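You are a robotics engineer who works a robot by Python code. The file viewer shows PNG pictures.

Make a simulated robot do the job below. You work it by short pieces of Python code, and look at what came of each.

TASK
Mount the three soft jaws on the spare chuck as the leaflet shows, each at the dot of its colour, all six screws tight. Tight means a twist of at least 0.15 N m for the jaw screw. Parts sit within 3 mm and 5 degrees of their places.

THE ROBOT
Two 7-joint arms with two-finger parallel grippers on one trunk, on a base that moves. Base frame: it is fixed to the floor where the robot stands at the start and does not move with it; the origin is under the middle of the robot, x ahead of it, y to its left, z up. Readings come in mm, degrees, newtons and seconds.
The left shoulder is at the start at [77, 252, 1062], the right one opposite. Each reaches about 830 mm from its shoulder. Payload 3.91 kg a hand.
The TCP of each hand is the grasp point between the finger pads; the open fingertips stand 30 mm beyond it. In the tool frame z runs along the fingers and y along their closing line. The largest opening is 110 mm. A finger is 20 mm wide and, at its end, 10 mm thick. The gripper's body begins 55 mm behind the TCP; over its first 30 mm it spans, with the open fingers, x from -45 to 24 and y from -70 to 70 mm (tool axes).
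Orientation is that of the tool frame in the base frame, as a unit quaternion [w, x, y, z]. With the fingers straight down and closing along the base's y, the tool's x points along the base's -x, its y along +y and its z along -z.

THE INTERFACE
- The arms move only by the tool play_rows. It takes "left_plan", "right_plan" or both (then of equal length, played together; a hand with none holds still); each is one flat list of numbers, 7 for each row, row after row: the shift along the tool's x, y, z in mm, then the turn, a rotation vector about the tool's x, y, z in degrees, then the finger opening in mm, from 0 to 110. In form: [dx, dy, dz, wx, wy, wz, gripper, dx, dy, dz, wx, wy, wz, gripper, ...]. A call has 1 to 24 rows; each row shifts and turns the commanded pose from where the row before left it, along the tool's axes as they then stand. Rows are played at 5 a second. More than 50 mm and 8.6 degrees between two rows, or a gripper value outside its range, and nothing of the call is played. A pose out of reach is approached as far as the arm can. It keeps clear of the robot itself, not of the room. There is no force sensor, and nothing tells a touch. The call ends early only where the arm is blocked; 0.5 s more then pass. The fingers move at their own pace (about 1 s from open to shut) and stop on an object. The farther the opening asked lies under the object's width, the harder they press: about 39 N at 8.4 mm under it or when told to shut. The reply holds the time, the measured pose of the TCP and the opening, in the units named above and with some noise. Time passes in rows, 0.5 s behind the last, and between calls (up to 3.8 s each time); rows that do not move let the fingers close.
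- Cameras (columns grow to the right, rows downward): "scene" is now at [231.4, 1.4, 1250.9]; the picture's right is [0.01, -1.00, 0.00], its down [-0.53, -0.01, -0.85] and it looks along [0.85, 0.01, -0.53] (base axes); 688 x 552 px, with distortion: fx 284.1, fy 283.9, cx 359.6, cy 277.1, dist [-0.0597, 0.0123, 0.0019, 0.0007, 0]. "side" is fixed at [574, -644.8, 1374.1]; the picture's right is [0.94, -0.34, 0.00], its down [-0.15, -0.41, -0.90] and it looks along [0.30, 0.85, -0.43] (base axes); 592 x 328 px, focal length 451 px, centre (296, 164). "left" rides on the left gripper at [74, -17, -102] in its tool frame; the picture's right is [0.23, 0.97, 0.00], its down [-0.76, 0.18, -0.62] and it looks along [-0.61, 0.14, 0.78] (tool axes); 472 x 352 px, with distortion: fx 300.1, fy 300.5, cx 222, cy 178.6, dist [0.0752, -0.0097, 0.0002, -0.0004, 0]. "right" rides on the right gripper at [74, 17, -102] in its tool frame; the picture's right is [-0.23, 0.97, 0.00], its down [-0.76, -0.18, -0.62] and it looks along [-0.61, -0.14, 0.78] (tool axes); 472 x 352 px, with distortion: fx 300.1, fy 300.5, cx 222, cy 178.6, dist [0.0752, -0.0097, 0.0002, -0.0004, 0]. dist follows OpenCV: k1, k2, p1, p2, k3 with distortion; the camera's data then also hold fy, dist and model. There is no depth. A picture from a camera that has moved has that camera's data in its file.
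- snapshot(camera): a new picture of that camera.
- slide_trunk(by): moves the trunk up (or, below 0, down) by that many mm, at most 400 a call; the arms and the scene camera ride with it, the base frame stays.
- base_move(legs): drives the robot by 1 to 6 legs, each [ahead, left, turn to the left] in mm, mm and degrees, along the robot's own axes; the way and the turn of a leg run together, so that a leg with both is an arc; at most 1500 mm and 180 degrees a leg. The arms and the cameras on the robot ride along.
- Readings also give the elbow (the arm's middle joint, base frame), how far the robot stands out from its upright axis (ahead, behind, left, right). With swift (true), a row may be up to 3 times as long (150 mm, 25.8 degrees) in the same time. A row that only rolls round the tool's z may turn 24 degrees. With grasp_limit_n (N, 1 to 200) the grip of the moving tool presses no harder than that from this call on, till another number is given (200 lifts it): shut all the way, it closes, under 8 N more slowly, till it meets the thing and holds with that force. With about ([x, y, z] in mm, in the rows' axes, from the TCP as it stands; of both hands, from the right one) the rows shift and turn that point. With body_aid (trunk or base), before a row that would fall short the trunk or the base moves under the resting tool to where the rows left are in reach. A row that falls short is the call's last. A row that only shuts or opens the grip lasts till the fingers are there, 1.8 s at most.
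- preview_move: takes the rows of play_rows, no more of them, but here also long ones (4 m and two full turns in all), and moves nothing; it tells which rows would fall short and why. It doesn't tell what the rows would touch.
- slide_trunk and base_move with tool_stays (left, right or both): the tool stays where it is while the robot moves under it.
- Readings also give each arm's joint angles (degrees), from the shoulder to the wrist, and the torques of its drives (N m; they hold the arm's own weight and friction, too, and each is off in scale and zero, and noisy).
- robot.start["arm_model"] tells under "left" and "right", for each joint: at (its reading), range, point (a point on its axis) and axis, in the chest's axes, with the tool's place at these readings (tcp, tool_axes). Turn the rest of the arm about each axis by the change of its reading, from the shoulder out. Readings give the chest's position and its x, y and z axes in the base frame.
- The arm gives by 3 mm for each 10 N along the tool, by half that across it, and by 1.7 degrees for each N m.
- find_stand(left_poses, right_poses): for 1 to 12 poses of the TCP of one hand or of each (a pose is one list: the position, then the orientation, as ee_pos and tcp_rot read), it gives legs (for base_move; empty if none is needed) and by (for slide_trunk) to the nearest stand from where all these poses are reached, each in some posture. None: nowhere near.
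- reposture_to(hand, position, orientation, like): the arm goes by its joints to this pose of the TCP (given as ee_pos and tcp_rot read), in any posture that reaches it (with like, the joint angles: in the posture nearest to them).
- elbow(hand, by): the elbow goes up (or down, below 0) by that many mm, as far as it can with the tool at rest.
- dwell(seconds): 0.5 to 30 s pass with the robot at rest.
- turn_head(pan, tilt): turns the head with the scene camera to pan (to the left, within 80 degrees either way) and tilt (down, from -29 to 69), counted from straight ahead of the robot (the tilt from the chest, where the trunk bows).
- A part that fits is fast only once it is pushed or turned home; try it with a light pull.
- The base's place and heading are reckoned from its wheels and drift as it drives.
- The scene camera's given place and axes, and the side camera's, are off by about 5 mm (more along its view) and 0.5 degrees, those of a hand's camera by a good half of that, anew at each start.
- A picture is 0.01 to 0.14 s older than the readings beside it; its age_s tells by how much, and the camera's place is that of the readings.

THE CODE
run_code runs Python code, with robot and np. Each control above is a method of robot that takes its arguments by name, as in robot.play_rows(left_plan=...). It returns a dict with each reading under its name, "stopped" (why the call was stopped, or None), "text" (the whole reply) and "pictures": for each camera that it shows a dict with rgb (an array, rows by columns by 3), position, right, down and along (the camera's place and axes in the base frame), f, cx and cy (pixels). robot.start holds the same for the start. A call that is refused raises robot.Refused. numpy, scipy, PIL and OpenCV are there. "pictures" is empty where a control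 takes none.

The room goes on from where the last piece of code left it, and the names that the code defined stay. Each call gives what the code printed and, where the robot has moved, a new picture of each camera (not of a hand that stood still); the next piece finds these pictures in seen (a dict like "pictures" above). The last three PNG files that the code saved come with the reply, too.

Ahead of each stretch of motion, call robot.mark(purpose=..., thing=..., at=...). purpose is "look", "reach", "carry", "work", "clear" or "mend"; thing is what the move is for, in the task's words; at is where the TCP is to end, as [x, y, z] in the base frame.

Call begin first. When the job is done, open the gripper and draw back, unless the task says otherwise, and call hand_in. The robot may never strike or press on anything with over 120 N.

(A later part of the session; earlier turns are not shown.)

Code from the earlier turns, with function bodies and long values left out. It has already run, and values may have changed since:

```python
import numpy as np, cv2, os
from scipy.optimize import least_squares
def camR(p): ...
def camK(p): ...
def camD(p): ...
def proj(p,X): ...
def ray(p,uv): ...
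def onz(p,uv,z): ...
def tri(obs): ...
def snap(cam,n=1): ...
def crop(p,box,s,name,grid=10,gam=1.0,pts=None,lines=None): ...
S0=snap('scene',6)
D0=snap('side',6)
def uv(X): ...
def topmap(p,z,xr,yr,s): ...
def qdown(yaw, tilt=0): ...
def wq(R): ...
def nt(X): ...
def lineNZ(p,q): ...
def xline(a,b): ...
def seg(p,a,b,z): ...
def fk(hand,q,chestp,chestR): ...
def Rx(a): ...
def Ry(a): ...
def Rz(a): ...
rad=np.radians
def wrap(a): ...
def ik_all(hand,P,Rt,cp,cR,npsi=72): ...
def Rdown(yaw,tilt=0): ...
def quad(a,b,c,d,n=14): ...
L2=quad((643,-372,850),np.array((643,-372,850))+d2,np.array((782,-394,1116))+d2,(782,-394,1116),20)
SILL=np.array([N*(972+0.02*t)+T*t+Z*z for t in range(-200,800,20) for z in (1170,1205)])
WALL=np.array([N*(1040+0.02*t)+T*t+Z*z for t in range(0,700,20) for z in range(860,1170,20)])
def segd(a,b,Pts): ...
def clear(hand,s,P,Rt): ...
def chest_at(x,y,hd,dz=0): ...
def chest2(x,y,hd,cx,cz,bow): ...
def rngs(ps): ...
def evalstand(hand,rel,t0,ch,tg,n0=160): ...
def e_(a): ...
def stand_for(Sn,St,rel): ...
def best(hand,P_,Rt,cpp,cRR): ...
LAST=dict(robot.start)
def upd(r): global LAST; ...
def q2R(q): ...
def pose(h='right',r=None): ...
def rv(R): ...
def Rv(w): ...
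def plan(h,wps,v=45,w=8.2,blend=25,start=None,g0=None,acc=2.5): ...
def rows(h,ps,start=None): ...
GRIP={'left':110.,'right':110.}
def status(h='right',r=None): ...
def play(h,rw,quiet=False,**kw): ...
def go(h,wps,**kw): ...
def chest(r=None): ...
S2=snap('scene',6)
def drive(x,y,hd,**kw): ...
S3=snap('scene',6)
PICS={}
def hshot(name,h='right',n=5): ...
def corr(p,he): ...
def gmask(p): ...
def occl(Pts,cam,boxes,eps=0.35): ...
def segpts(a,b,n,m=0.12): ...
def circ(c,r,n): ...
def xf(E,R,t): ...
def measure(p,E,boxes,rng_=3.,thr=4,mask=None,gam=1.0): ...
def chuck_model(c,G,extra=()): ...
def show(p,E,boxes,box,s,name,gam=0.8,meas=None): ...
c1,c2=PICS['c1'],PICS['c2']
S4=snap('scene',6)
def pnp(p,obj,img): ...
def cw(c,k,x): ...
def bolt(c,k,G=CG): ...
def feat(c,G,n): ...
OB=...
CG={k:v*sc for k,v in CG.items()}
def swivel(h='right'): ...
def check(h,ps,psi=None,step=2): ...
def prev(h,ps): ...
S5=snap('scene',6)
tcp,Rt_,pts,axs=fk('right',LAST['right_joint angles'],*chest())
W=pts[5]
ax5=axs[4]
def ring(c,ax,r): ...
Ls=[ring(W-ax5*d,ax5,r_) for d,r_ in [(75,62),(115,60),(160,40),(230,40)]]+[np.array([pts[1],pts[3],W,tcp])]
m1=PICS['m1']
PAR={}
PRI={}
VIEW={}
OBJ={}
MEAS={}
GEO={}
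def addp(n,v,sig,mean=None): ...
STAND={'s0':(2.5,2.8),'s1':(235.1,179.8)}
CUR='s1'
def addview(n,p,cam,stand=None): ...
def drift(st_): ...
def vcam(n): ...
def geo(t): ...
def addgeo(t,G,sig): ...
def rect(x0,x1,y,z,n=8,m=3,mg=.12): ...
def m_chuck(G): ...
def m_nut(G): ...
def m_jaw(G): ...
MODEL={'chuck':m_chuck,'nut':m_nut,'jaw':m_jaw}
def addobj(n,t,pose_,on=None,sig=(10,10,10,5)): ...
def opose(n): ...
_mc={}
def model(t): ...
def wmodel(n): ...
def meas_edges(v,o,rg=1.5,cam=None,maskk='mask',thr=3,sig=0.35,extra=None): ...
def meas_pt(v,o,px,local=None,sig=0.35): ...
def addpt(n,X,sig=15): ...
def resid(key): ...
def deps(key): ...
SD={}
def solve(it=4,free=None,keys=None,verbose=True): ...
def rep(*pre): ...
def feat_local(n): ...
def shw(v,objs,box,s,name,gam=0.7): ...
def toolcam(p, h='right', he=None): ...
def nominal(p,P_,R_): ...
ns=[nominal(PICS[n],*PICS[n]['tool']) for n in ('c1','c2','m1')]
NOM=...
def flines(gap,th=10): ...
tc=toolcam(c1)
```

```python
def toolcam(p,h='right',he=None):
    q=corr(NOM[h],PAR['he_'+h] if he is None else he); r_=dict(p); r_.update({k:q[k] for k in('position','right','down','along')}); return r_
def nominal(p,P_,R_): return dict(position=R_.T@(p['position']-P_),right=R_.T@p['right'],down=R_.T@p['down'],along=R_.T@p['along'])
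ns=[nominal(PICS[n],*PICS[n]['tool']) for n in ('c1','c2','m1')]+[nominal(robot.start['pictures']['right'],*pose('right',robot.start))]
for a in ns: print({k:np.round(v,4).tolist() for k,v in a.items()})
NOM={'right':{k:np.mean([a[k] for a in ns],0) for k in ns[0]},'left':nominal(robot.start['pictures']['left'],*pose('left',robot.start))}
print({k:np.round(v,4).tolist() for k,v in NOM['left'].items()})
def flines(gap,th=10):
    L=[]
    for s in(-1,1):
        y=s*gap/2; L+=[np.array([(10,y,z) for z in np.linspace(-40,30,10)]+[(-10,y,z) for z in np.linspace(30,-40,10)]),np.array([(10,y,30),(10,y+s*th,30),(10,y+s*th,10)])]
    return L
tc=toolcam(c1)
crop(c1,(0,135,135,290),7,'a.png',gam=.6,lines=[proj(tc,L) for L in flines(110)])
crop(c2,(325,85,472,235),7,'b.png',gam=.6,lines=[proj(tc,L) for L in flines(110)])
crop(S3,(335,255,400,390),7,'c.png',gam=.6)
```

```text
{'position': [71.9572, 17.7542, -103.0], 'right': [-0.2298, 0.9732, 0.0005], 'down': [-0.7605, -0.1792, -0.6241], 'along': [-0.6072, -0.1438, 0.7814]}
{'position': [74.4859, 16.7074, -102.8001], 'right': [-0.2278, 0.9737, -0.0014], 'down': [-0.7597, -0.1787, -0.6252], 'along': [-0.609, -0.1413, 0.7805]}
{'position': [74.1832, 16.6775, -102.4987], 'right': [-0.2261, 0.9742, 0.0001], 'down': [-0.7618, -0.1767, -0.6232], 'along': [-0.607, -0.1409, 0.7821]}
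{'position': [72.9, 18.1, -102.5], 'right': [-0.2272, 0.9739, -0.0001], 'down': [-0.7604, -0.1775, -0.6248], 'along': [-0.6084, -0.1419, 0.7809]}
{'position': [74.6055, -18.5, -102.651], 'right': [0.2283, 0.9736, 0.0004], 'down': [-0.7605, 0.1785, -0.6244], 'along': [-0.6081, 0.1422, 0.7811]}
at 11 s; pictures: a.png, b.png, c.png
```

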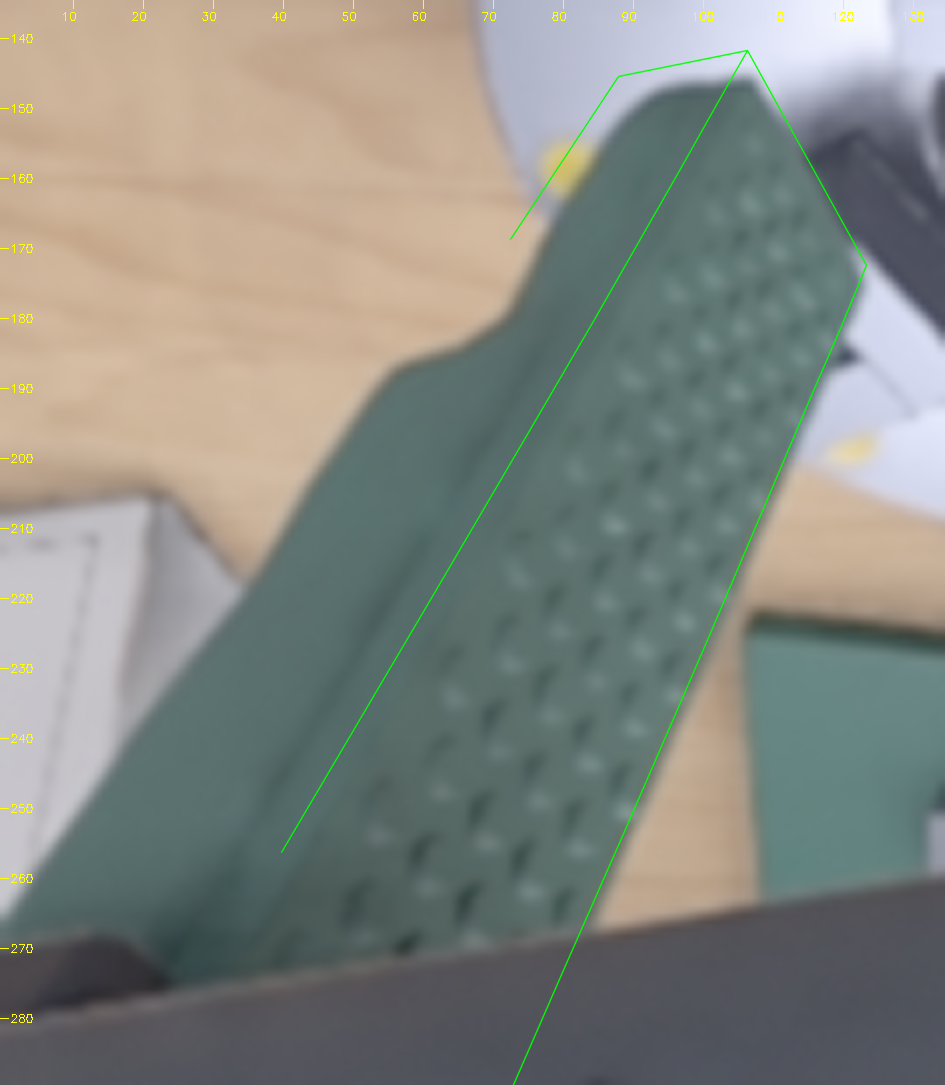

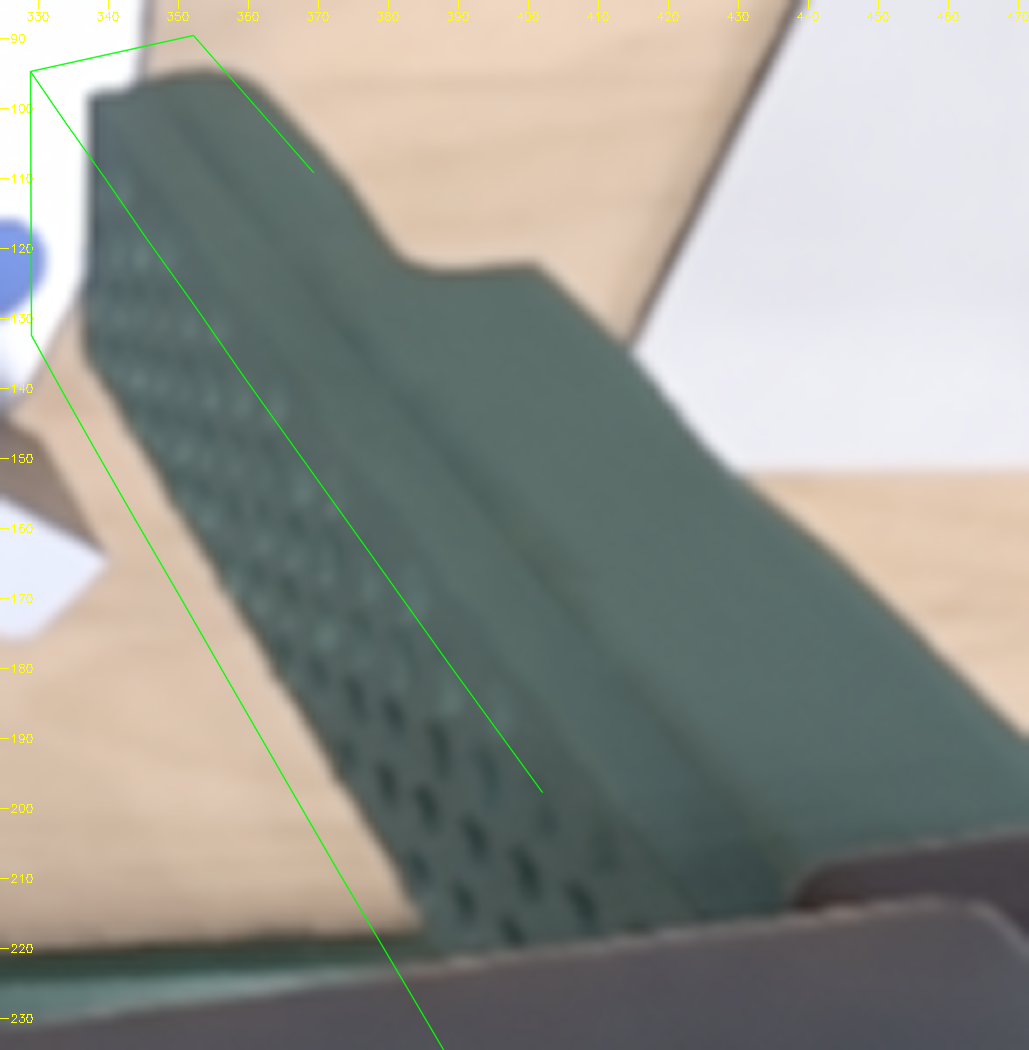

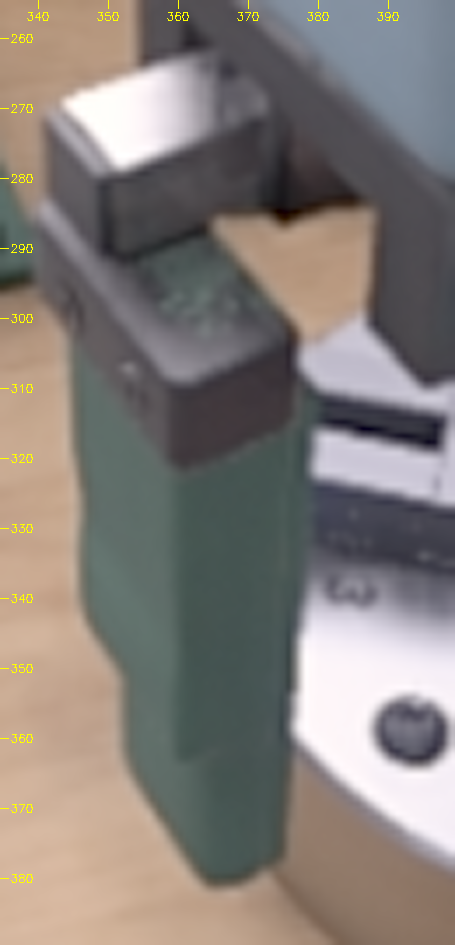

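```python
for h,sg in (('right',1),('left',-1)):
    al=np.array([-.6082,-.1420*sg,.7810]); al/=np.linalg.norm(al); rt=np.cross(al,[0,0,1.]); rt/=np.linalg.norm(rt); rt*=np.sign(rt[1])
    NOM[h]=dict(position=np.array([73.8,17.2*sg,-102.5]),right=rt,down=np.cross(al,rt),along=al)
print(NOM)
img=np.array([(107,145.5),(123,175),(337.2,97.8),(336.5,135.5)])
def f(x):
    he=np.r_[x[:3],x[3:6]]; w=x[6]; g=55+x[7]
    return np.r_[(proj(toolcam(c1,'right',he),[(w,-g,30),(-w,-g,30),(w,g,30),(-w,g,30)])-img).ravel()/.4,(x[3:6]-PAR['he_right'][3:])/.1,x[7]/.3]
s=least_squares(f,np.r_[PAR['he_right'],10,0]); print(s.x,s.fun)
def camtool(p,h='right'):
    # tool pose implied by the camera's given place
    Rc=camR(p).T; u,s_,vt=np.linalg.svd(Rc); Rc=u@vt; R=Rc@camR(NOM[h]); return p['position']-R@NOM[h]['position'],R
for n in PICS: print(n,camtool(PICS[n])[0],PICS[n]['tool'][0],rv(camtool(PICS[n])[1]@PICS[n]['tool'][1].T))
```

```text
{'right': {'position': array([  73.8,   17.2, -102.5]), 'right': array([-0.23,  0.97,  0.  ]), 'down': array([-0.76, -0.18, -0.62]), 'along': array([-0.61, -0.14,  0.78])}, 'left': {'position': array([  73.8,  -17.2, -102.5]), 'right': array([ 0.23,  0.97, -0.  ]), 'down': array([-0.76,  0.18, -0.62]), 'along': array([-0.61,  0.14,  0.78])}}
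[-0.12 -4.19  3.55  0.31  0.39 -0.18  9.53 -0.  ] [-0.62 -0.02  0.88  1.19 -0.07  0.29 -0.12 -1.37 -0.09  0.14 -1.17 -0.  ]
c1 [ 532.45  -34.89 1066.75] [ 530.7  -35.  1066.3] [-0.02  0.04 -0.14]
c2 [ 590.36 -124.3   989.46] [ 591.  -124.   989.1] [ 0.06 -0.07 -0.03]
m1 [835.44 -49.86 964.22] [836.  -49.6 964.5] [0.02 0.1  0.08]
at 11 s; pictures: none, as the robot has not moved
```

```python
addgeo('fing',dict(w=9.8,go=0.,zt=30.),[1,.7,.3]); MODEL['fing']=lambda G:(np.zeros((0,6)),[]); addobj('fing','fing',[0,0,0,0],None,1e-4)
def add_finger(name,p,gap,pts,h='right'):
    q=dict(p); q.update(NOM[h]); q['cam']=h; q['stand']=None; VIEW[name]=q; addp('v_'+name,np.zeros(6),1e-4)
    for (sx,sy),px in pts.items(): meas_pt(name,'fing',px,f'({sx}*w,{sy}*({gap/2}+go),zt)',0.5)
add_finger('F110',c1,110,{(1,-1):(107,145.5),(-1,-1):(123,175),(1,1):(337.2,97.8),(-1,1):(336.5,135.5)})
for n in VIEW:
    if VIEW[n]['cam']=='right' and n[0]!='F': PRI['v_'+n][1][:]=[.4]*3+[.08]*3
solve(4); rep('he','s','o_','g_','matz','v_c','v_m')
lt=PAR['p_leafTR']; sh=lt-[688,25,1116]; print(sh)
L1=quad((555,87,850),(715,478,850),(858,420,1116),(688,25,1116),40)+sh*[1,1,0]; OBS=np.r_[L1,L2,SILL,WALL]
def clear(hand,s,P,Rt):
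    sg=1 if hand=='left' else -1; P=np.array(P,float); W,E_=s['W'],s['E']; d=(E_-W)/np.linalg.norm(E_-W)
    arm=min(segd(s['S'],E_,OBS)-65,segd(E_,W,OBS)-48,segd(W+d*72,W+d*115,OBS)-68,segd(W+d*115,W+d*160,OBS)-58)
    g=min(segd(W,W+Rt[:,2],OBS)-66,segd(W,P-80*Rt[:,2],OBS)-48,segd(P+Rt@[-10,-45,-80],P+Rt@[-10,45,-80],OBS)-42,segd(P+Rt@[80,-17*sg,-112],P+Rt@[80,-17*sg,-125],OBS)-38)
    return arm,g
def nut_grip(o,tilt=25,back=14,up=1.3,flip=False):
    R,t=opose(o); a=PAR['o_'+o][3]+(180 if flip else 0); Rt=Rdown(a,tilt)
    corner=t+back*e_(a)+[0,0,up]; return corner-Rt@[10,0,30],Rt
Pg,Rt=nut_grip('nA'); print(Pg)
ps=plan('right',[(Pg+[0,0,32],Rt,44)]); check('right',ps+[(Pg,Rt,30)],step=1)
```

```text
median px 0.142 last step 0.017
he_right [-0.08 -3.83  0.2   0.26  0.37 -0.15] +- [0.28 0.32 1.04 0.08 0.09 0.08]
he_left [0. 0. 0. 0. 0. 0.] +- [2.  2.  2.5 0.3 0.3 0.3]
he_scene [3.13 0.39 8.46 0.06 0.27 0.09] +- [0.77 0.67 0.97 0.06 0.08 0.08]
he_side [ 7.82  0.87  2.01 -0.06 -0.25 -0.03] +- [1.92 1.76 1.67 0.12 0.13 0.08]
s0 [ 1.06 -0.99  0.03] +- [0.68 0.87 0.08]
s1 [-0.  0. -0.] +- [0. 0. 0.]
g_chuck {'Rb': 22.29, 'rin': 25.94, 'rout': 85.91, 'hw': 18.02, 'h': 21.53, 'nw': 5.8, 'rend': 38.02, 'dr': 67.97, 'dy': 29.03, 'dR': 5.6, 'br': 66.0, 'bR': 7.75} +- [0.09 0.08 0.24 0.06 0.08 0.03 0.12 0.19 0.09 0.03 0.19 0.04]
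g_nut {'L': 55.11, 'bw': 9.45, 'bh': 7.6, 'tw': 5.52, 'H': 14.08, 'hs': 11.01, 'hr': 4.08} +- [0.37 0.07 0.18 0.06 0.18 0.09 0.05]
matz [859.48] +- [1.47]
o_chuck [ 598.97 -132.43  906.21  156.99] +- [0.71 0.48 1.23 0.09]
v_c1 [ 0.22 -0.38 -0.17  0.07  0.07  0.  ] +- [0.33 0.32 0.33 0.06 0.06 0.06]
v_c2 [-0.08  0.4   0.19 -0.05 -0.05  0.05] +- [0.32 0.31 0.32 0.06 0.06 0.06]
v_m1 [-0.05 -0.12 -0.16 -0.    0.01 -0.01] +- [0.37 0.36 0.39 0.07 0.07 0.07]
o_nA [886.51  16.48   0.   -18.47] +- [1.35 0.57 0.05 0.2 ]
o_nB [871.6  -33.38  -0.   -32.48] +- [1.25 0.55 0.05 0.22]
o_nC [952.79   0.32   0.    13.43] +- [1.69 0.65 0.05 0.93]
g_fing {'w': 9.73, 'go': 1.18, 'zt': 29.92} +- [0.16 0.4  0.3 ]
o_fing [ 0.  0. -0.  0.] +- [0. 0. 0. 0.]
[ 3.24 -5.39 -1.9 ]
[896.36  13.19 892.19]
[842. -44. 961.] psi 100.0 [122  27 -77  84  73 -96  63] arm 40 hand 33
[856. -29. 951.] psi 100.0 [121  23 -77  82  69 -94  64] arm 29 hand 42
[877.  -7. 937.] psi 100.0 [120  19 -78  77  65 -91  66] arm 19 hand 43
[891.   7. 928.] psi 100.0 [119  16 -79  73  62 -90  66] arm 16 hand 46
[896.  13. 924.] psi 100.0 [119  14 -79  72  61 -89  67] arm 15 hand 47
[896.  13. 892.] psi 100.0 [116  14 -80  72  59 -86  67] arm 28 hand 56
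at 11 s; pictures: none, as the robot has not moved
```

```python
for o,tl in (('nA',25),('nC',25),('nB',25),('nB',0)):
    Pg_,Rt_=nut_grip(o,tl)
    for dz in (0,30,60):
        S_=[s for s in ik_all('right',Pg_+[0,0,dz],Rt_,*chest(),36) if s['q'][1]<100 and 70<=s['psi']<=140]
        print(o,tl,dz,[(int(s['psi']),int(clear('right',s,Pg_+[0,0,dz],Rt_)[0]),int(s['E'][2])) for s in S_])
```

```text
nA 25 0 [(70, 11, 1121), (70, 11, 1121), (80, 18, 1093), (80, 18, 1093), (90, 23, 1065), (90, 23, 1065), (100, 27, 1036), (100, 27, 1036), (110, 30, 1008), (110, 30, 1008), (120, 31, 982), (120, 31, 982), (130, 31, 959), (130, 31, 959), (140, 29, 939), (140, 29, 939)]
nA 25 30 [(70, 5, 1136), (70, 5, 1136), (80, 9, 1109), (80, 9, 1109), (90, 12, 1080), (90, 12, 1080), (100, 15, 1052), (100, 15, 1052), (110, 18, 1024), (110, 18, 1024), (120, 20, 999), (120, 20, 999), (130, 20, 975), (130, 20, 975), (140, 18, 955), (140, 18, 955)]
nA 25 60 [(70, 6, 1151), (70, 6, 1151), (80, 7, 1124), (80, 7, 1124), (90, 7, 1096), (90, 7, 1096), (100, 8, 1068), (100, 8, 1068), (110, 8, 1041), (110, 8, 1041), (120, 8, 1016), (120, 8, 1016), (130, 8, 993), (130, 8, 993), (140, 7, 973), (140, 7, 973)]
nC 25 0 [(70, 60, 1101), (70, 60, 1101), (80, 63, 1083), (80, 63, 1083), (90, 66, 1065), (90, 66, 1065), (100, 68, 1046), (100, 68, 1046), (110, 70, 1029), (110, 70, 1029), (120, 71, 1012), (120, 71, 1012), (130, 71, 997), (130, 71, 997), (140, 70, 984), (140, 70, 984)]
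nC 25 30 [(70, 54, 1116), (70, 54, 1116), (80, 57, 1098), (80, 57, 1098), (90, 58, 1080), (90, 58, 1080), (100, 60, 1062), (100, 60, 1062), (110, 61, 1045), (110, 61, 1045), (120, 61, 1028), (120, 61, 1028), (130, 60, 1013), (130, 60, 1013), (140, 59, 1001), (140, 59, 1001)]
nC 25 60 [(70, 53, 1130), (70, 53, 1130), (80, 54, 1113), (80, 54, 1113), (90, 55, 1096), (90, 55, 1096), (100, 55, 1078), (100, 55, 1078), (110, 55, 1061), (110, 55, 1061), (120, 54, 1046), (120, 54, 1046), (130, 53, 1031), (130, 53, 1031), (140, 50, 1019), (140, 50, 1019)]
nB 25 0 [(70, 30, 1125), (70, 30, 1125), (80, 35, 1095), (80, 35, 1095), (90, 39, 1065), (90, 39, 1065), (100, 42, 1034), (100, 42, 1034), (110, 44, 1005), (110, 44, 1005), (120, 45, 977), (120, 45, 977), (130, 45, 952), (130, 45, 952), (140, 44, 930), (140, 44, 930)]
nB 25 30 [(70, 24, 1140), (70, 24, 1140), (80, 27, 1111), (80, 27, 1111), (90, 29, 1080), (90, 29, 1080), (100, 31, 1050), (100, 31, 1050), (110, 32, 1021), (110, 32, 1021), (120, 33, 993), (120, 33, 993), (130, 33, 968), (130, 33, 968), (140, 33, 947), (140, 33, 947)]
nB 25 60 [(70, 24, 1155), (70, 24, 1155), (80, 25, 1126), (80, 25, 1126), (90, 26, 1096), (90, 26, 1096), (100, 26, 1066), (100, 26, 1066), (110, 25, 1037), (110, 25, 1037), (120, 25, 1010), (120, 25, 1010), (130, 23, 986), (130, 23, 986), (140, 21, 964), (140, 21, 964)]
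nB 0 0 [(70, 75, 1107), (70, 75, 1107), (80, 78, 1090), (80, 78, 1090), (90, 80, 1073), (90, 80, 1073), (100, 81, 1056), (100, 81, 1056), (110, 82, 1040), (110, 82, 1040), (120, 82, 1024), (120, 82, 1024), (130, 81, 1010), (130, 81, 1010), (140, 80, 998), (140, 80, 998)]
nB 0 30 [(70, 72, 1121), (70, 72, 1121), (80, 73, 1105), (80, 73, 1105), (90, 75, 1089), (90, 75, 1089), (100, 75, 1072), (100, 75, 1072), (110, 75, 1056), (110, 75, 1056), (120, 74, 1041), (120, 74, 1041), (130, 73, 1027), (130, 73, 1027), (140, 71, 1016), (140, 71, 1016)]
nB 0 60 [(70, 72, 1135), (70, 72, 1135), (80, 73, 1120), (80, 73, 1120), (90, 73, 1104), (90, 73, 1104), (100, 73, 1089), (100, 73, 1089), (110, 72, 1073), (110, 72, 1073), (120, 69, 1059), (120, 69, 1059), (130, 67, 1046), (130, 67, 1046), (140, 63, 1035), (140, 63, 1035)]
at 11 s; pictures: none, as the robot has not moved
```

```python
Pg_,Rt_=nut_grip('nA',0); check('right',[(Pg_,Rt_,0),(Pg_+[0,0,40],Rt_,0)],step=1)
Pg,Rt=nut_grip('nB'); print(Pg)
robot.mark(purpose='reach',thing='T-nut for the red jaw',at=[float(x) for x in Pg])
go('right',[(Pg+[0,0,26],Rt,42)])
p=hshot('nB1'); addview('nB1',p,'right'); shw('nB1',['nA','nB','nC'],(100,0,380,260),4,'a.png',.55)
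print(camtool(p)[0])
```

```text
[909.   9. 891.] psi 100.0 [121  -2 -80  29  81 -94  41] arm 38 hand 102
[909.   9. 931.] psi 100.0 [125  -3 -79  26  81 -97  40] arm 24 hand 84
[880.36 -38.95 892.19]
t=12.6 right P=[878.4 -39.8 918.8] z=[ 0.35 -0.23 -0.91] x=[-0.76  0.49 -0.42] gap=42.1 q=[121.8, 20.0, -85.2, 76.2, -116.2, 90.8, -99.5] tq=[21.88, 0.11, 8.17, 0.36, -0.45, -0.06, -0.03] elbow=[587.3, -206.4, 1066.6] chest=[294.3, 171.8, 1076.5] stopped=None
[881.2  -39.13 919.6 ]
at 13 s; pictures: scene, right, side, a.png
```

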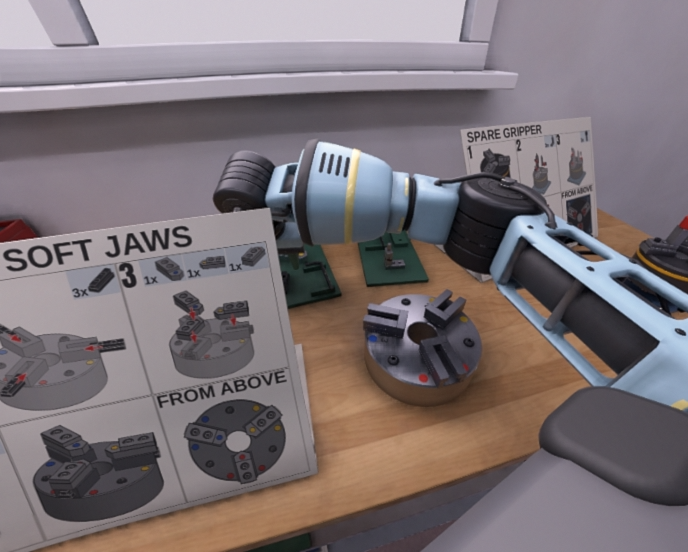

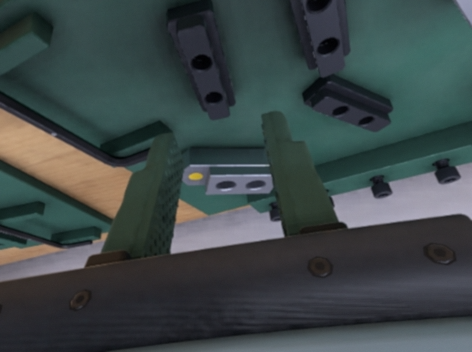

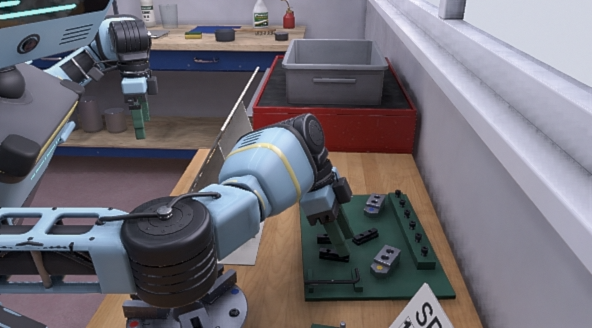

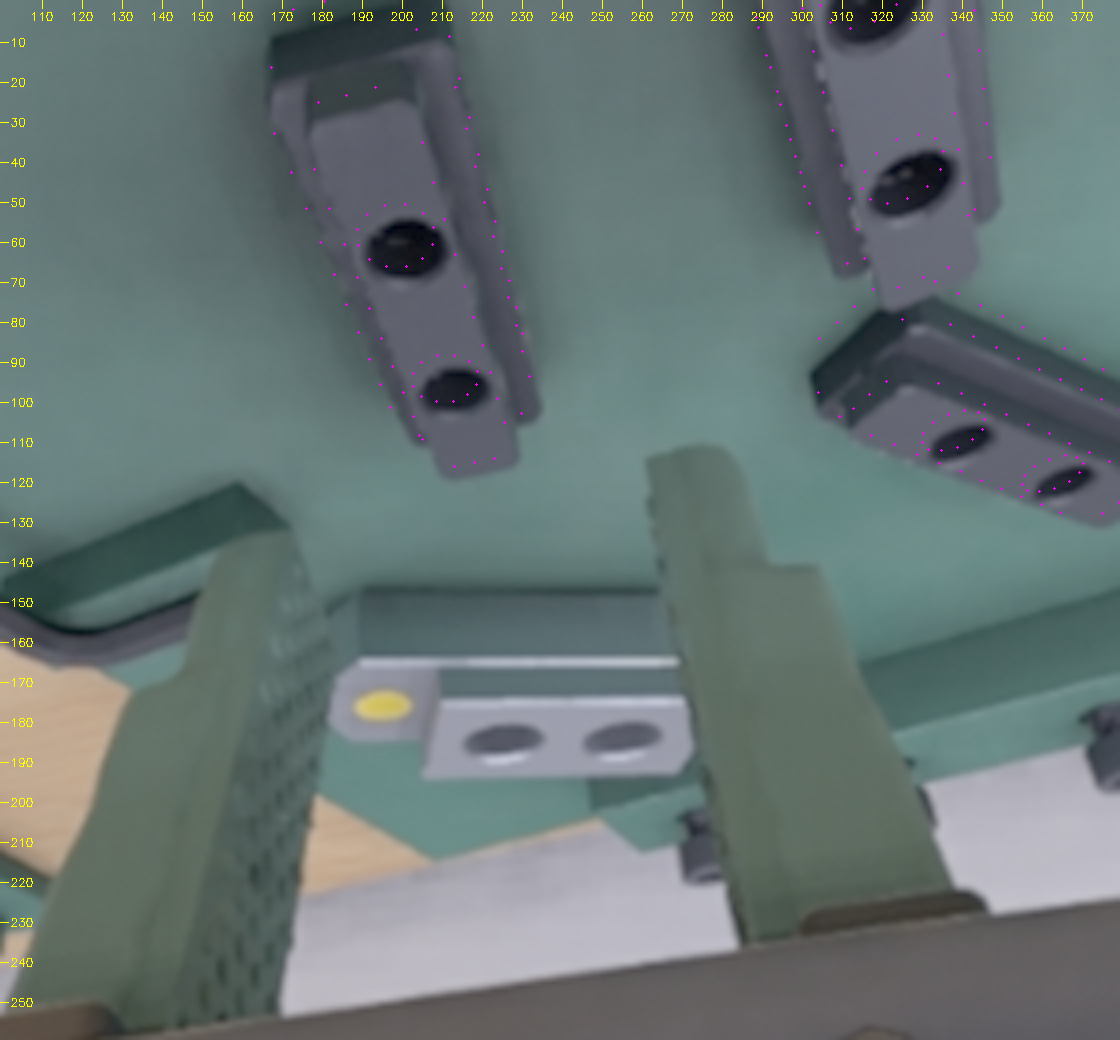

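```python
addgeo('jaw',dict(xr=23,xf=21,w=14,H=26,hs=11,cr=7,xd=31,hn=19,dr=5),3)
addobj('jY','jaw',[950,-84,0,-143.5],'matz',(10,10,.05,5))
for k in [k for k in MEAS if k[1] in('ydot','Yh1','Yh2')]:
    M=MEAS.pop(k); meas_pt(k[0],'jY',M['m'],{'ydot':'(xd,0,hn)','Yh1':'(-hs,0,H)','Yh2':'(hs,0,H)'}[k[1]],.5)
for n in('ydot','Yh1','Yh2'): PAR.pop('p_'+n)
v='nB1'
for o,a,b in [('nB',(201.2,61.5),(213.2,97)),('nC',(340,110),(365.8,119.7)),('jY',(255.3,184.5),(225.3,185))]:
    meas_pt(v,o,a,'(-hs,0,H)'); meas_pt(v,o,b,'(hs,0,H)')
meas_pt(v,'nA',(327.5,45.3),'(hs,0,H)'); meas_pt(v,'jY',(195.2,175.8),'(xd,0,hn)'); meas_pt(v,'matFR',(208.5,215),sig=.7)
for px,l in [((223,163.5),'(xf,-w,H)'),((273,176),'(-xr,-w,H)'),((256,193),'(-xr,w,H)'),((208.5,183.5),'(xf,w,H)')]: meas_pt('m1','jY',px,l,.7)
for px,l in [((209.5,174.7),'(xf,-w,H)'),((205,194),'(xf,w,H)'),((269,193),'(-xr,w,H)')]: meas_pt(v,'jY',px,l,.7)
add_finger('F42',p,42.1,{(1,-1):(172,131.5),(1,1):(261,114.3)})
for n in VIEW:
    if VIEW[n]['cam']=='right' and n[0]!='F': PRI['v_'+n][1][:]=[1.]*3+[.12]*3
solve(5)
for o in('nA','nB','nC','jY'): meas_edges(v,o,1.5,maskk='body')
meas_edges('m1','jY',1.5,maskk='body')
solve(4); rep('he_r','o_','g_','matz','v_c','v_m','v_n')
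def vtool(v):
    p=VIEW[v]; q=vcam(v); tc=corr(NOM[p['cam']],PAR['he_'+p['cam']]); R=camR(q).T@camR(tc); return q['position']-R@tc['position'],R
for n in PICS: print(n,'vis',vtool(n)[0],'cam',camtool(PICS[n])[0],'read',PICS[n]['tool'][0],rv(vtool(n)[1]@PICS[n]['tool'][1].T))
shw('nB1',['nA','nB','nC','jY'],(140,0,380,230),5,'a.png',.55)
```

```text
median px 0.145 last step 0.006
median px 0.151 last step 0.058
he_right [ 0.05 -3.99  0.93  0.22  0.34 -0.19] +- [0.3  0.32 0.74 0.09 0.1  0.08]
g_chuck {'Rb': 22.32, 'rin': 25.98, 'rout': 86.05, 'hw': 18.05, 'h': 21.55, 'nw': 5.8, 'rend': 38.08, 'dr': 68.08, 'dy': 29.08, 'dR': 5.61, 'br': 66.1, 'bR': 7.76} +- [0.09 0.09 0.26 0.06 0.08 0.03 0.13 0.21 0.1  0.04 0.2  0.04]
g_nut {'L': 55.4, 'bw': 9.45, 'bh': 7.13, 'tw': 5.51, 'H': 13.82, 'hs': 11.03, 'hr': 4.06} +- [0.35 0.06 0.12 0.04 0.13 0.07 0.03]
matz [859.47] +- [1.16]
o_chuck [ 599.63 -132.46  905.68  156.99] +- [0.69 0.7  1.05 0.1 ]
v_c1 [ 0.45 -0.33 -0.55  0.05  0.09  0.02] +- [0.66 0.63 0.66 0.09 0.09 0.08]
v_c2 [ 0.09  0.75 -0.03 -0.02 -0.04  0.09] +- [0.64 0.59 0.59 0.09 0.08 0.07]
v_m1 [ 0.    0.01 -0.34 -0.04  0.05  0.03] +- [0.65 0.63 0.69 0.09 0.09 0.09]
o_nA [887.31  16.41  -0.   -18.47] +- [1.12 0.69 0.05 0.18]
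o_nB [872.38 -33.49   0.01 -32.51] +- [1.04 0.69 0.05 0.18]
o_nC [953.82   0.49   0.    15.1 ] +- [1.43 0.74 0.05 0.22]
g_fing {'w': 9.73, 'go': 0.86, 'zt': 29.89} +- [0.14 0.23 0.29]
o_fing [ 0.  0. -0.  0.] +- [0. 0. 0. 0.]
v_nB1 [-0.49 -1.19 -0.3   0.05 -0.06 -0.05] +- [0.71 0.62 0.66 0.08 0.09 0.08]
g_jaw {'xr': 26.38, 'xf': 24.0, 'w': 15.85, 'H': 23.23, 'hs': 11.05, 'cr': 6.89, 'xd': 32.19, 'hn': 15.91, 'dr': 4.97} +- [0.23 0.17 0.13 0.33 0.1  0.08 0.22 0.32 0.09]
o_jY [ 951.84  -84.48   -0.   -142.92] +- [1.35 0.86 0.05 0.3 ]
c1 vis [ 532.04  -34.03 1066.9 ] cam [ 532.45  -34.89 1066.75] read [ 530.7  -35.  1066.3] [ 0.08  0.06 -0.1 ]
c2 vis [ 590.92 -124.53  989.98] cam [ 590.36 -124.3   989.46] read [ 591.  -124.   989.1] [ 0.08 -0.1  -0.12]
m1 vis [835.29 -49.67 964.49] cam [835.44 -49.86 964.22] read [836.  -49.6 964.5] [0.05 0.04 0.1 ]
nB1 vis [880.23 -38.91 918.52] cam [881.2  -39.13 919.6 ] read [878.4 -39.8 918.8] [0.09 0.04 0.1 ]
at 13 s; pictures: a.png
```

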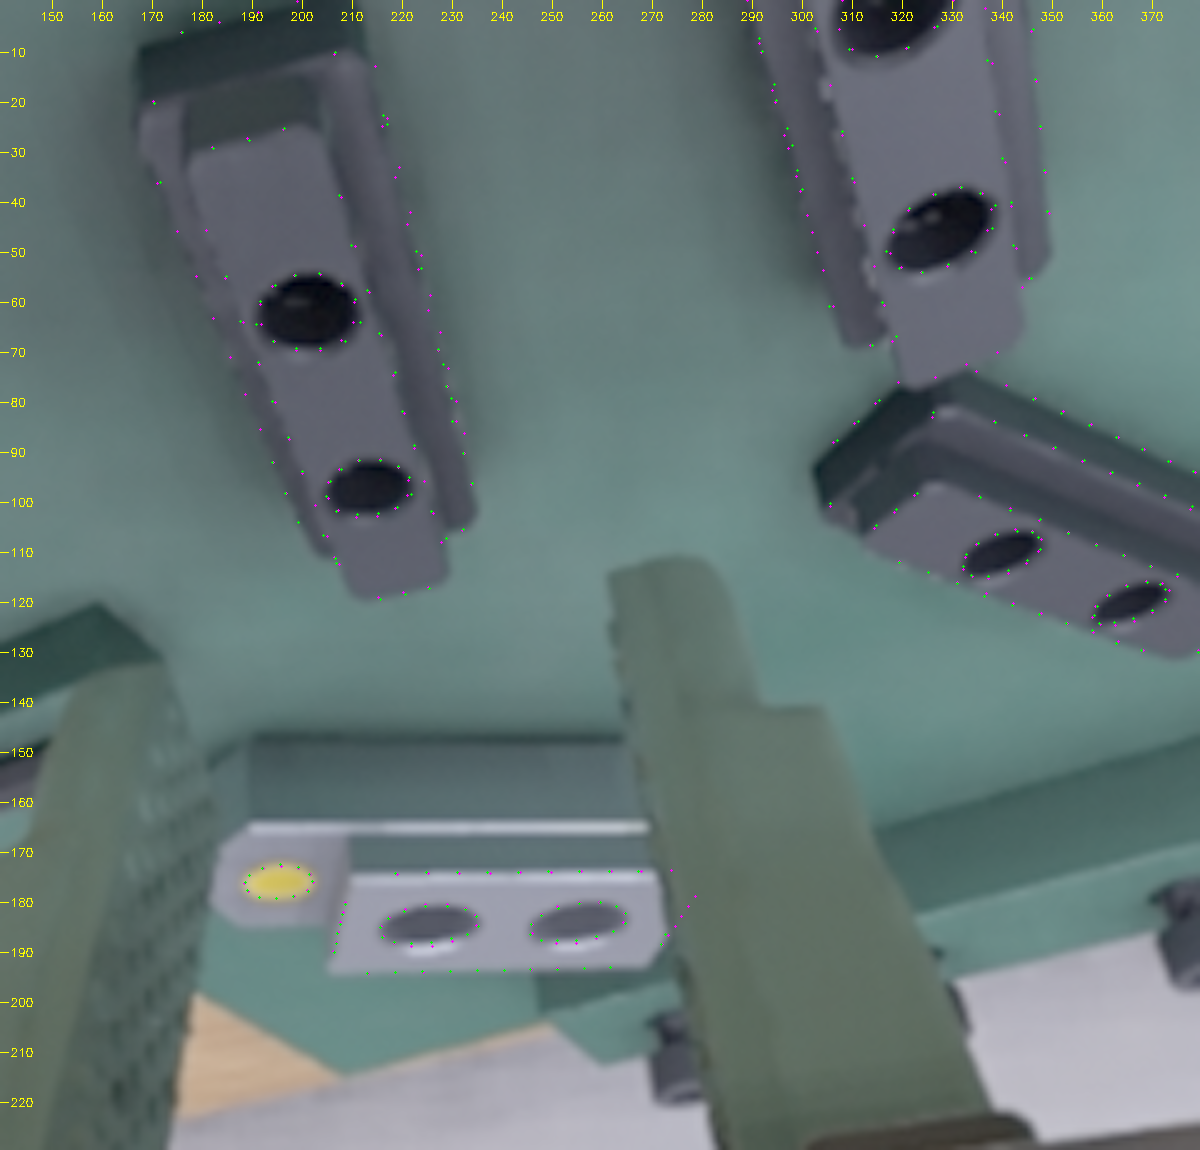

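```python
CMD={'right':vtool('nB1'),'left':pose('left')}
CMD['right']=(CMD['right'][0],Rt.copy())
_plan,_rows=plan,rows
def plan(h,wps,start=None,**kw): return _plan(h,wps,start=start or CMD[h],**kw)
def rows(h,ps,start=None): return _rows(h,ps,start or CMD[h])
def play(h,rw,quiet=False,**kw):
    rw=np.array(rw,float).reshape(-1,7); k=int(np.ceil(len(rw)/24))
    for part in np.array_split(rw,k):
        r=upd(robot.play_rows(**{h+'_plan':[float(x) for x in part.ravel()]},**kw)); GRIP[h]=float(part[-1,6])
        P_,R_=CMD[h]
        for a in part: P_=P_+R_@a[:3]; R_=R_@Rv(a[3:6])
        CMD[h]=(P_,R_)
        if r['stopped'] or 'short' in r['text']: print('!!',r['text']); CMD[h]=pose(h); break
    if not quiet:
        status(h); P_,R_=pose(h); print('   cmd',CMD[h][0],'read-cmd',P_-CMD[h][0],rv(R_@CMD[h][1].T))
    return r
def griprow(g,n=1): return np.array([[0,0,0,0,0,0,g]]*n,float)
def hview(name,h='right',n=5,sig=(.6,.1)):
    p=hshot(name,h,n); p['cmd']=CMD[h]; p['tq']=LAST[h+'_joint torques']; p['q']=LAST[h+'_joint angles']; addview(name,p,h)
    Pc,Rc=camtool(p,h); Pr,Rr=p['tool']; Pm=(Pc+Pr+CMD[h][0])/3
    d=np.r_[camR(p)@(Pm-Pc),0,0,0]; addp('v_'+name,d,[sig[0]]*3+[sig[1]]*3)
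    print(name,'cam-cmd',Pc-CMD[h][0],rv(Rc@CMD[h][1].T),'read-cmd',Pr-CMD[h][0]); return p
Pg,Rt=nut_grip('nB'); print(Pg,Pg-CMD['right'][0])
rw=rows('right',plan('right',[(Pg,Rt,30)],v=14))
play('right',np.r_[rw,griprow(0)])
p=hview('nB2'); shw('nB2',['nB'],(140,0,330,230),5,'a.png',.55)
```

```text
[881.14 -39.07 892.2 ] [  0.91  -0.17 -26.32]
t=14.4 right P=[881.4 -38.2 892. ] z=[ 0.35 -0.23 -0.91] x=[-0.76  0.49 -0.42] gap=18.5 q=[119.6, 19.9, -86.4, 76.0, -117.8, 88.5, -98.7] tq=[21.93, -0.27, 8.56, -0.02, -0.46, -0.14, -0.05] elbow=[589.6, -207.1, 1052.9] chest=[294.3, 171.7, 1076.5] stopped=None
   cmd [881.14 -39.07 892.2 ] read-cmd [ 0.26  0.87 -0.2 ] [-0.21  0.   -0.39]
nB2 cam-cmd [ 0.56 -0.32  0.99] [-0.14  0.13 -0.34] read-cmd [ 0.26  0.87 -0.2 ]
at 14 s; pictures: scene, right, side, a.png
```

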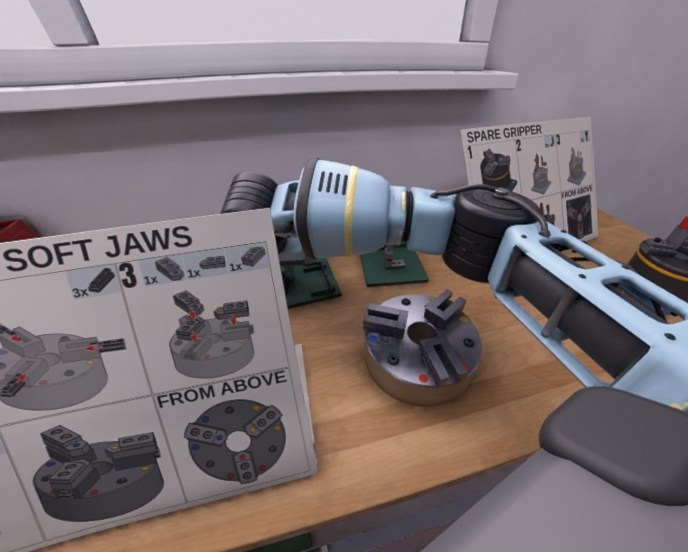

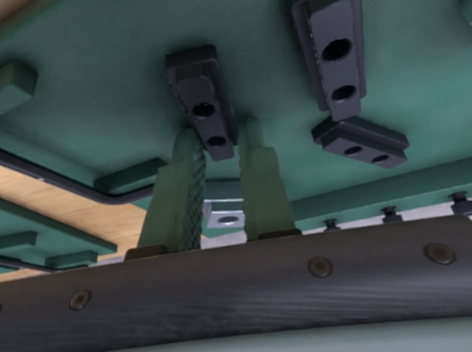

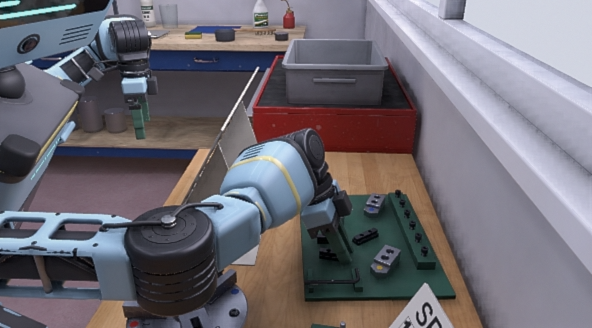

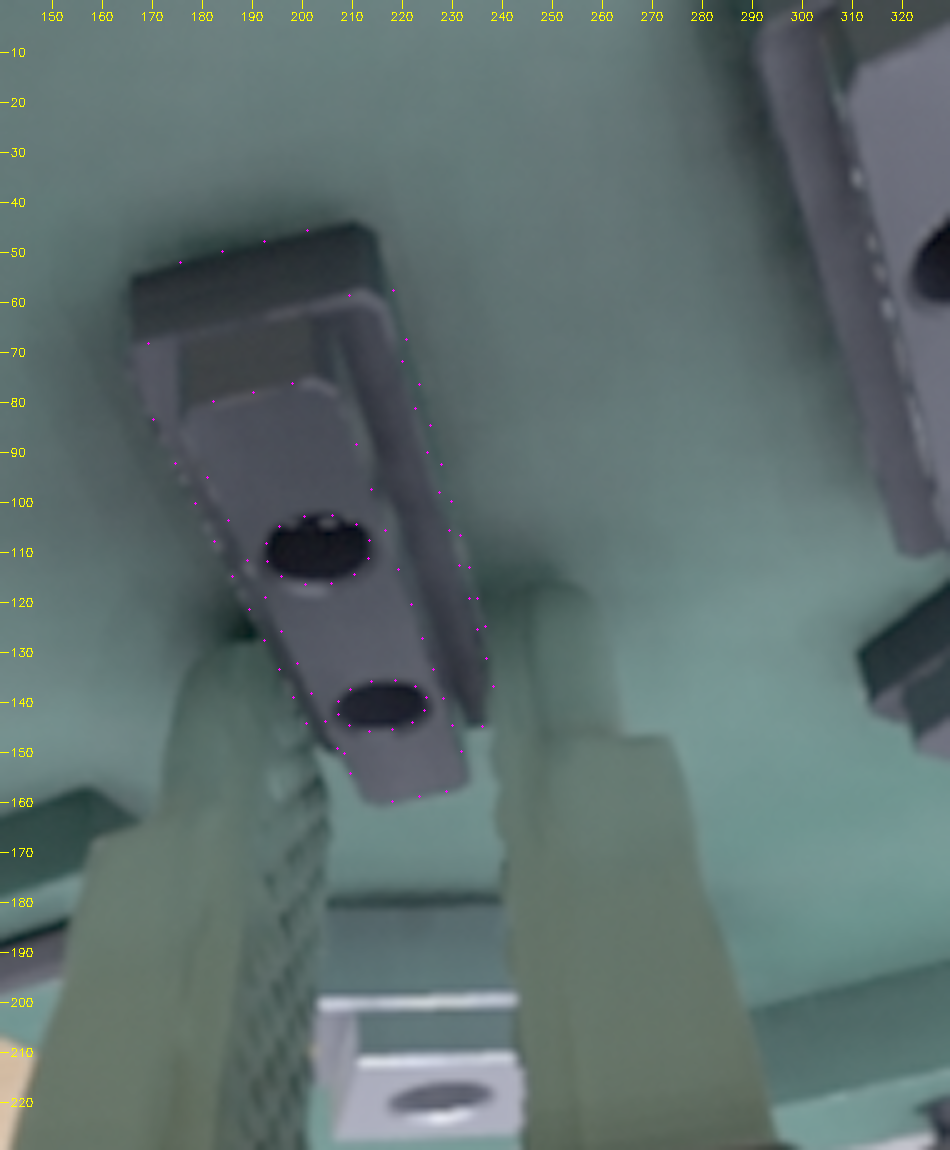

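```python
v='nB2'
addobj('nBh','nut',PAR['o_nB'],'matz',(1,1,.05,1))
for rg in (2,1.5):
    for o in('nA','nBh','nC'): meas_edges(v,o,rg,maskk='body')
    solve(3)
rep('he_r','o_n','o_c','g_n','g_c','matz','v_nB2')
def inhand(v,o):
    P_,R_=vtool(v); R,t=opose(o); return R_.T@R,R_.T@(t-P_)
HR,Ht=inhand(v,'nBh'); print(HR,Ht,vtool(v)[0]-CMD['right'][0])
def tool_for(Ro,to,H=None):
    HR_,Ht_=H or (HR,Ht); R_=Ro@HR_.T; return to-R_@Ht_,R_
def slot(k):
    x=PAR['o_chuck']; return x[:3].copy(),x[3]+120*k
def nut_at(k,rfront,dz=0.3,dy=0):
    c,a=slot(k); return tool_for(Rz(rad(a)),c+e_(a)*(rfront+geo('nut')['L']/2)+e_(a+90)*dy+[0,0,dz])
Pi,Ri=nut_at(0,95,1); print(Pi,Ri)
P0=CMD['right'][0]
wps=[(P0+[0,-6,38],CMD['right'][1],None,25),((770,-120,985),Rdown(-55,15),None),((620,-140,995),Rdown(-120,8),None),((520,-105,985),Rdown(-185,20),None),(Pi+[-6,3,28],Ri,None),(Pi,Ri,None,20)]
ps=plan('right',wps,blend=35); check('right',ps); prev('right',ps)
```

```text
median px 0.158 last step 0.043
median px 0.157 last step 0.009
he_right [ 0.09 -3.84  1.02  0.29  0.33 -0.21] +- [0.29 0.31 0.67 0.08 0.1  0.07]
g_chuck {'Rb': 22.31, 'rin': 25.97, 'rout': 86.03, 'hw': 18.05, 'h': 21.55, 'nw': 5.8, 'rend': 38.07, 'dr': 68.07, 'dy': 29.07, 'dR': 5.61, 'br': 66.09, 'bR': 7.76} +- [0.08 0.07 0.21 0.05 0.07 0.03 0.11 0.17 0.08 0.03 0.17 0.04]
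g_nut {'L': 55.44, 'bw': 9.44, 'bh': 6.96, 'tw': 5.51, 'H': 13.8, 'hs': 11.04, 'hr': 4.06} +- [0.29 0.05 0.08 0.03 0.09 0.06 0.03]
matz [859.55] +- [0.79]
o_chuck [ 599.65 -132.47  905.64  157.  ] +- [0.6  0.61 0.82 0.1 ]
o_nA [887.27  16.42  -0.01 -18.59] +- [0.67 0.49 0.05 0.15]
o_nB [872.32 -33.49   0.   -32.55] +- [0.62 0.49 0.05 0.17]
o_nC [953.58   0.5   -0.    15.28] +- [0.9  0.52 0.05 0.17]
v_nB2 [ 0.07 -0.92 -0.06  0.03  0.02 -0.03] +- [0.41 0.44 0.43 0.08 0.07 0.07]
o_nBh [872.27 -33.38   0.02 -32.52] +- [0.61 0.5  0.05 0.19]
[[-0.91  0.   -0.42]
 [ 0.01  1.   -0.  ]
 [ 0.42 -0.01 -0.91]] [23.55 -0.26 25.19] [0.35 0.18 0.14]
[476.68 -80.61 939.41] [[ 0.83 -0.4  -0.39]
 [-0.36 -0.92  0.17]
 [-0.42 -0.   -0.91]]
[875. -48. 923.] psi 90.0 [125  22 -89  78  68 -89  82] arm 33 hand 54
[822. -85. 959.] psi 90.0 [129  30 -88  88  76 -97  93] arm 49 hand 40
[ 761. -120.  985.] psi 90.0 [ 133   39  -88   98   86 -103  109] arm 72 hand 18
[ 724. -126.  988.] psi 90.0 [ 134   43  -88  104   91 -105  127] arm 74 hand 12
[ 687. -131.  991.] psi 90.0 [ 136   47  -88  109   96 -107  146] arm 81 hand 15
[ 650. -136.  993.] psi 90.0 [ 138   51  -88  115  101 -107  164] arm 97 hand 28
[ 617. -138.  994.] psi 90.0 [ 139   55  -89  120  107 -107 -178] arm 112 hand 47
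[ 591. -130.  992.] psi 90.0 [ 139   55  -89  122  112 -108 -160] arm 110 hand 60
[ 567. -122.  990.] psi 90.0 [ 139   56  -88  125  117 -108 -141] arm 111 hand 78
[ 543. -113.  987.] psi 90.0 [ 138   58  -89  128  122 -106 -124] arm 117 hand 99
[ 516. -102.  983.] psi 90.0 [ 138   60  -89  132  126 -102 -106] arm 127 hand 109
[480. -83. 965.] psi 90.0 [136  64 -89 138 128 -94 -90] arm 143 hand 114
[477. -81. 939.] psi 90.0 [131  65 -90 140 124 -92 -88] arm 142 hand 109
26 rows: every row is in reach
at 14 s; pictures: scene, side
```

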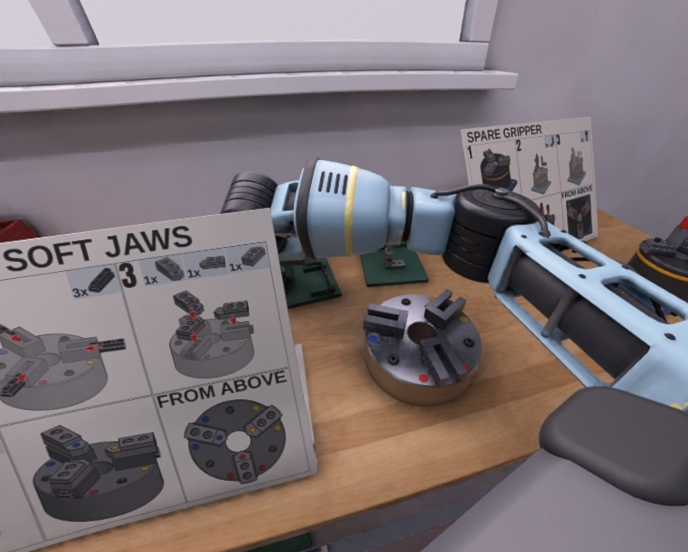

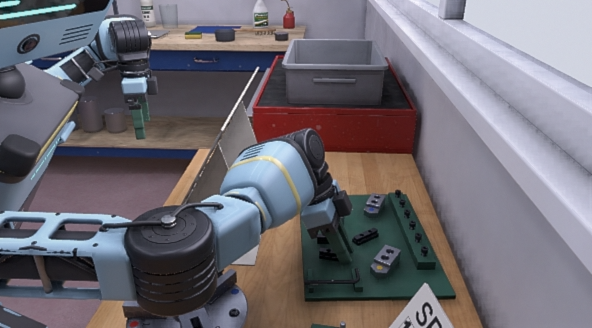

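```python
wps=[(P0+[0,-10,38],CMD['right'][1],None,28),((775,-160,980),Rdown(-58,15),None),((630,-175,992),Rdown(-120,8),None),((520,-112,985),Rdown(-185,20),None),(Pi+[-5,2,26],Ri,None),(Pi,Ri,None,22)]
ps=plan('right',wps,blend=35,w=8.5,v=48,acc=2); check('right',ps,step=3); print(len(ps))
robot.mark(purpose='carry',thing='T-nut for the red jaw',at=[float(x) for x in nut_at(0,58)[0]])
play('right',rows('right',ps))
p=hview('iR1'); S6=snap('scene',5)
addobj('held','nut',[0,0,0,0]); 
def shw_hand(v,objs,H,t,box,s,name,gam=.6):
    P_,R_=vtool(v); E,B=model(t); Ro=R_@H[0]; to=P_+R_@H[1]
    Es,Bs=zip(*([wmodel(o) for o in objs]+[(xf(E,Ro,to),[(Ro@b[0],Ro@b[1]+to,b[2],b[3]) for b in B])]))
    show(vcam(v),np.concatenate(Es),sum(Bs,[]),box,s,name,gam)
shw_hand('iR1',['chuck'],(HR,Ht),'nut',(90,0,330,200),5,'a.png')
crop(S6,(380,300,540,450),6,'b.png',gam=.7)
```

```text
[847. -85. 946.] psi 90.0 [127  28 -89  84  73 -93  88] arm 51 hand 52
[ 760. -161.  981.] psi 90.0 [ 134   44  -89   97   86 -102  108] arm 107 hand 53
[ 701. -168.  986.] psi 90.0 [ 136   50  -90  106   93 -106  137] arm 112 hand 52
[ 642. -173.  991.] psi 90.0 [ 140   57  -91  115  102 -106  166] arm 134 hand 74
[ 596. -156.  990.] psi 90.0 [ 140   59  -91  121  110 -108 -163] arm 129 hand 88
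[ 554. -131.  987.] psi 90.0 [ 139   59  -90  126  119 -107 -132] arm 125 hand 107
[ 506. -102.  979.] psi 90.0 [ 139   62  -90  133  127 -100 -102] arm 135 hand 114
[477. -81. 939.] psi 90.0 [131  65 -90 140 124 -92 -88] arm 142 hand 109
24
t=19.6 right P=[476.2 -79.6 938.1] z=[-0.38  0.17 -0.91] x=[ 0.83 -0.36 -0.42] gap=18.4 q=[141.3, 64.1, -100.4, 140.1, -54.5, 87.5, 90.4] tq=[10.26, -3.16, 6.82, -1.4, 0.35, -0.16, -0.01] elbow=[405.0, -386.0, 1119.3] chest=[293.2, 171.6, 1075.2] stopped=None
   cmd [476.68 -80.61 939.41] read-cmd [-0.48  1.01 -1.31] [-0.1  -0.09 -0.25]
iR1 cam-cmd [-0.43  1.8   0.14] [-0.   -0.1  -0.38] read-cmd [-0.48  1.01 -1.31]
Traceback (most recent call last):
  File "code32", line 12, in <module>
    shw_hand('iR1',['chuck'],(HR,Ht),'nut',(90,0,330,200),5,'a.png')
    ~~~~~~~~^^^^^^^^^^^^^^^^^^^^^^^^^^^^^^^^^^^^^^^^^^^^^^^^^^^^^^^^
  File "code32", line 11, in shw_hand
    show(vcam(v),np.concatenate(Es),sum(Bs,[]),box,s,name,gam)
    ~~~~^^^^^^^^^^^^^^^^^^^^^^^^^^^^^^^^^^^^^^^^^^^^^^^^^^^^^^
  File "code16", line 65, in show
    for a in q: cv2.circle(c,(int((a[0]-box[0]+.5)*s),int((a[1]-box[1]+.5)*s)),1,(255,0,255),-1)
                ~~~~~~~~~~^^^^^^^^^^^^^^^^^^^^^^^^^^^^^^^^^^^^^^^^^^^^^^^^^^^^^^^^^^^^^^^^^^^^^^
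cv2.error: OpenCV(4.12.0) :-1: error: (-5:Bad argument) in function 'circle'
> Overload resolution failed:
>  - Can't parse 'center'. Sequence item with index 0 has a wrong type
>  - Can't parse 'center'. Sequence item with index 0 has a wrong type
at 20 s; pictures: scene, right, side, a.png
```

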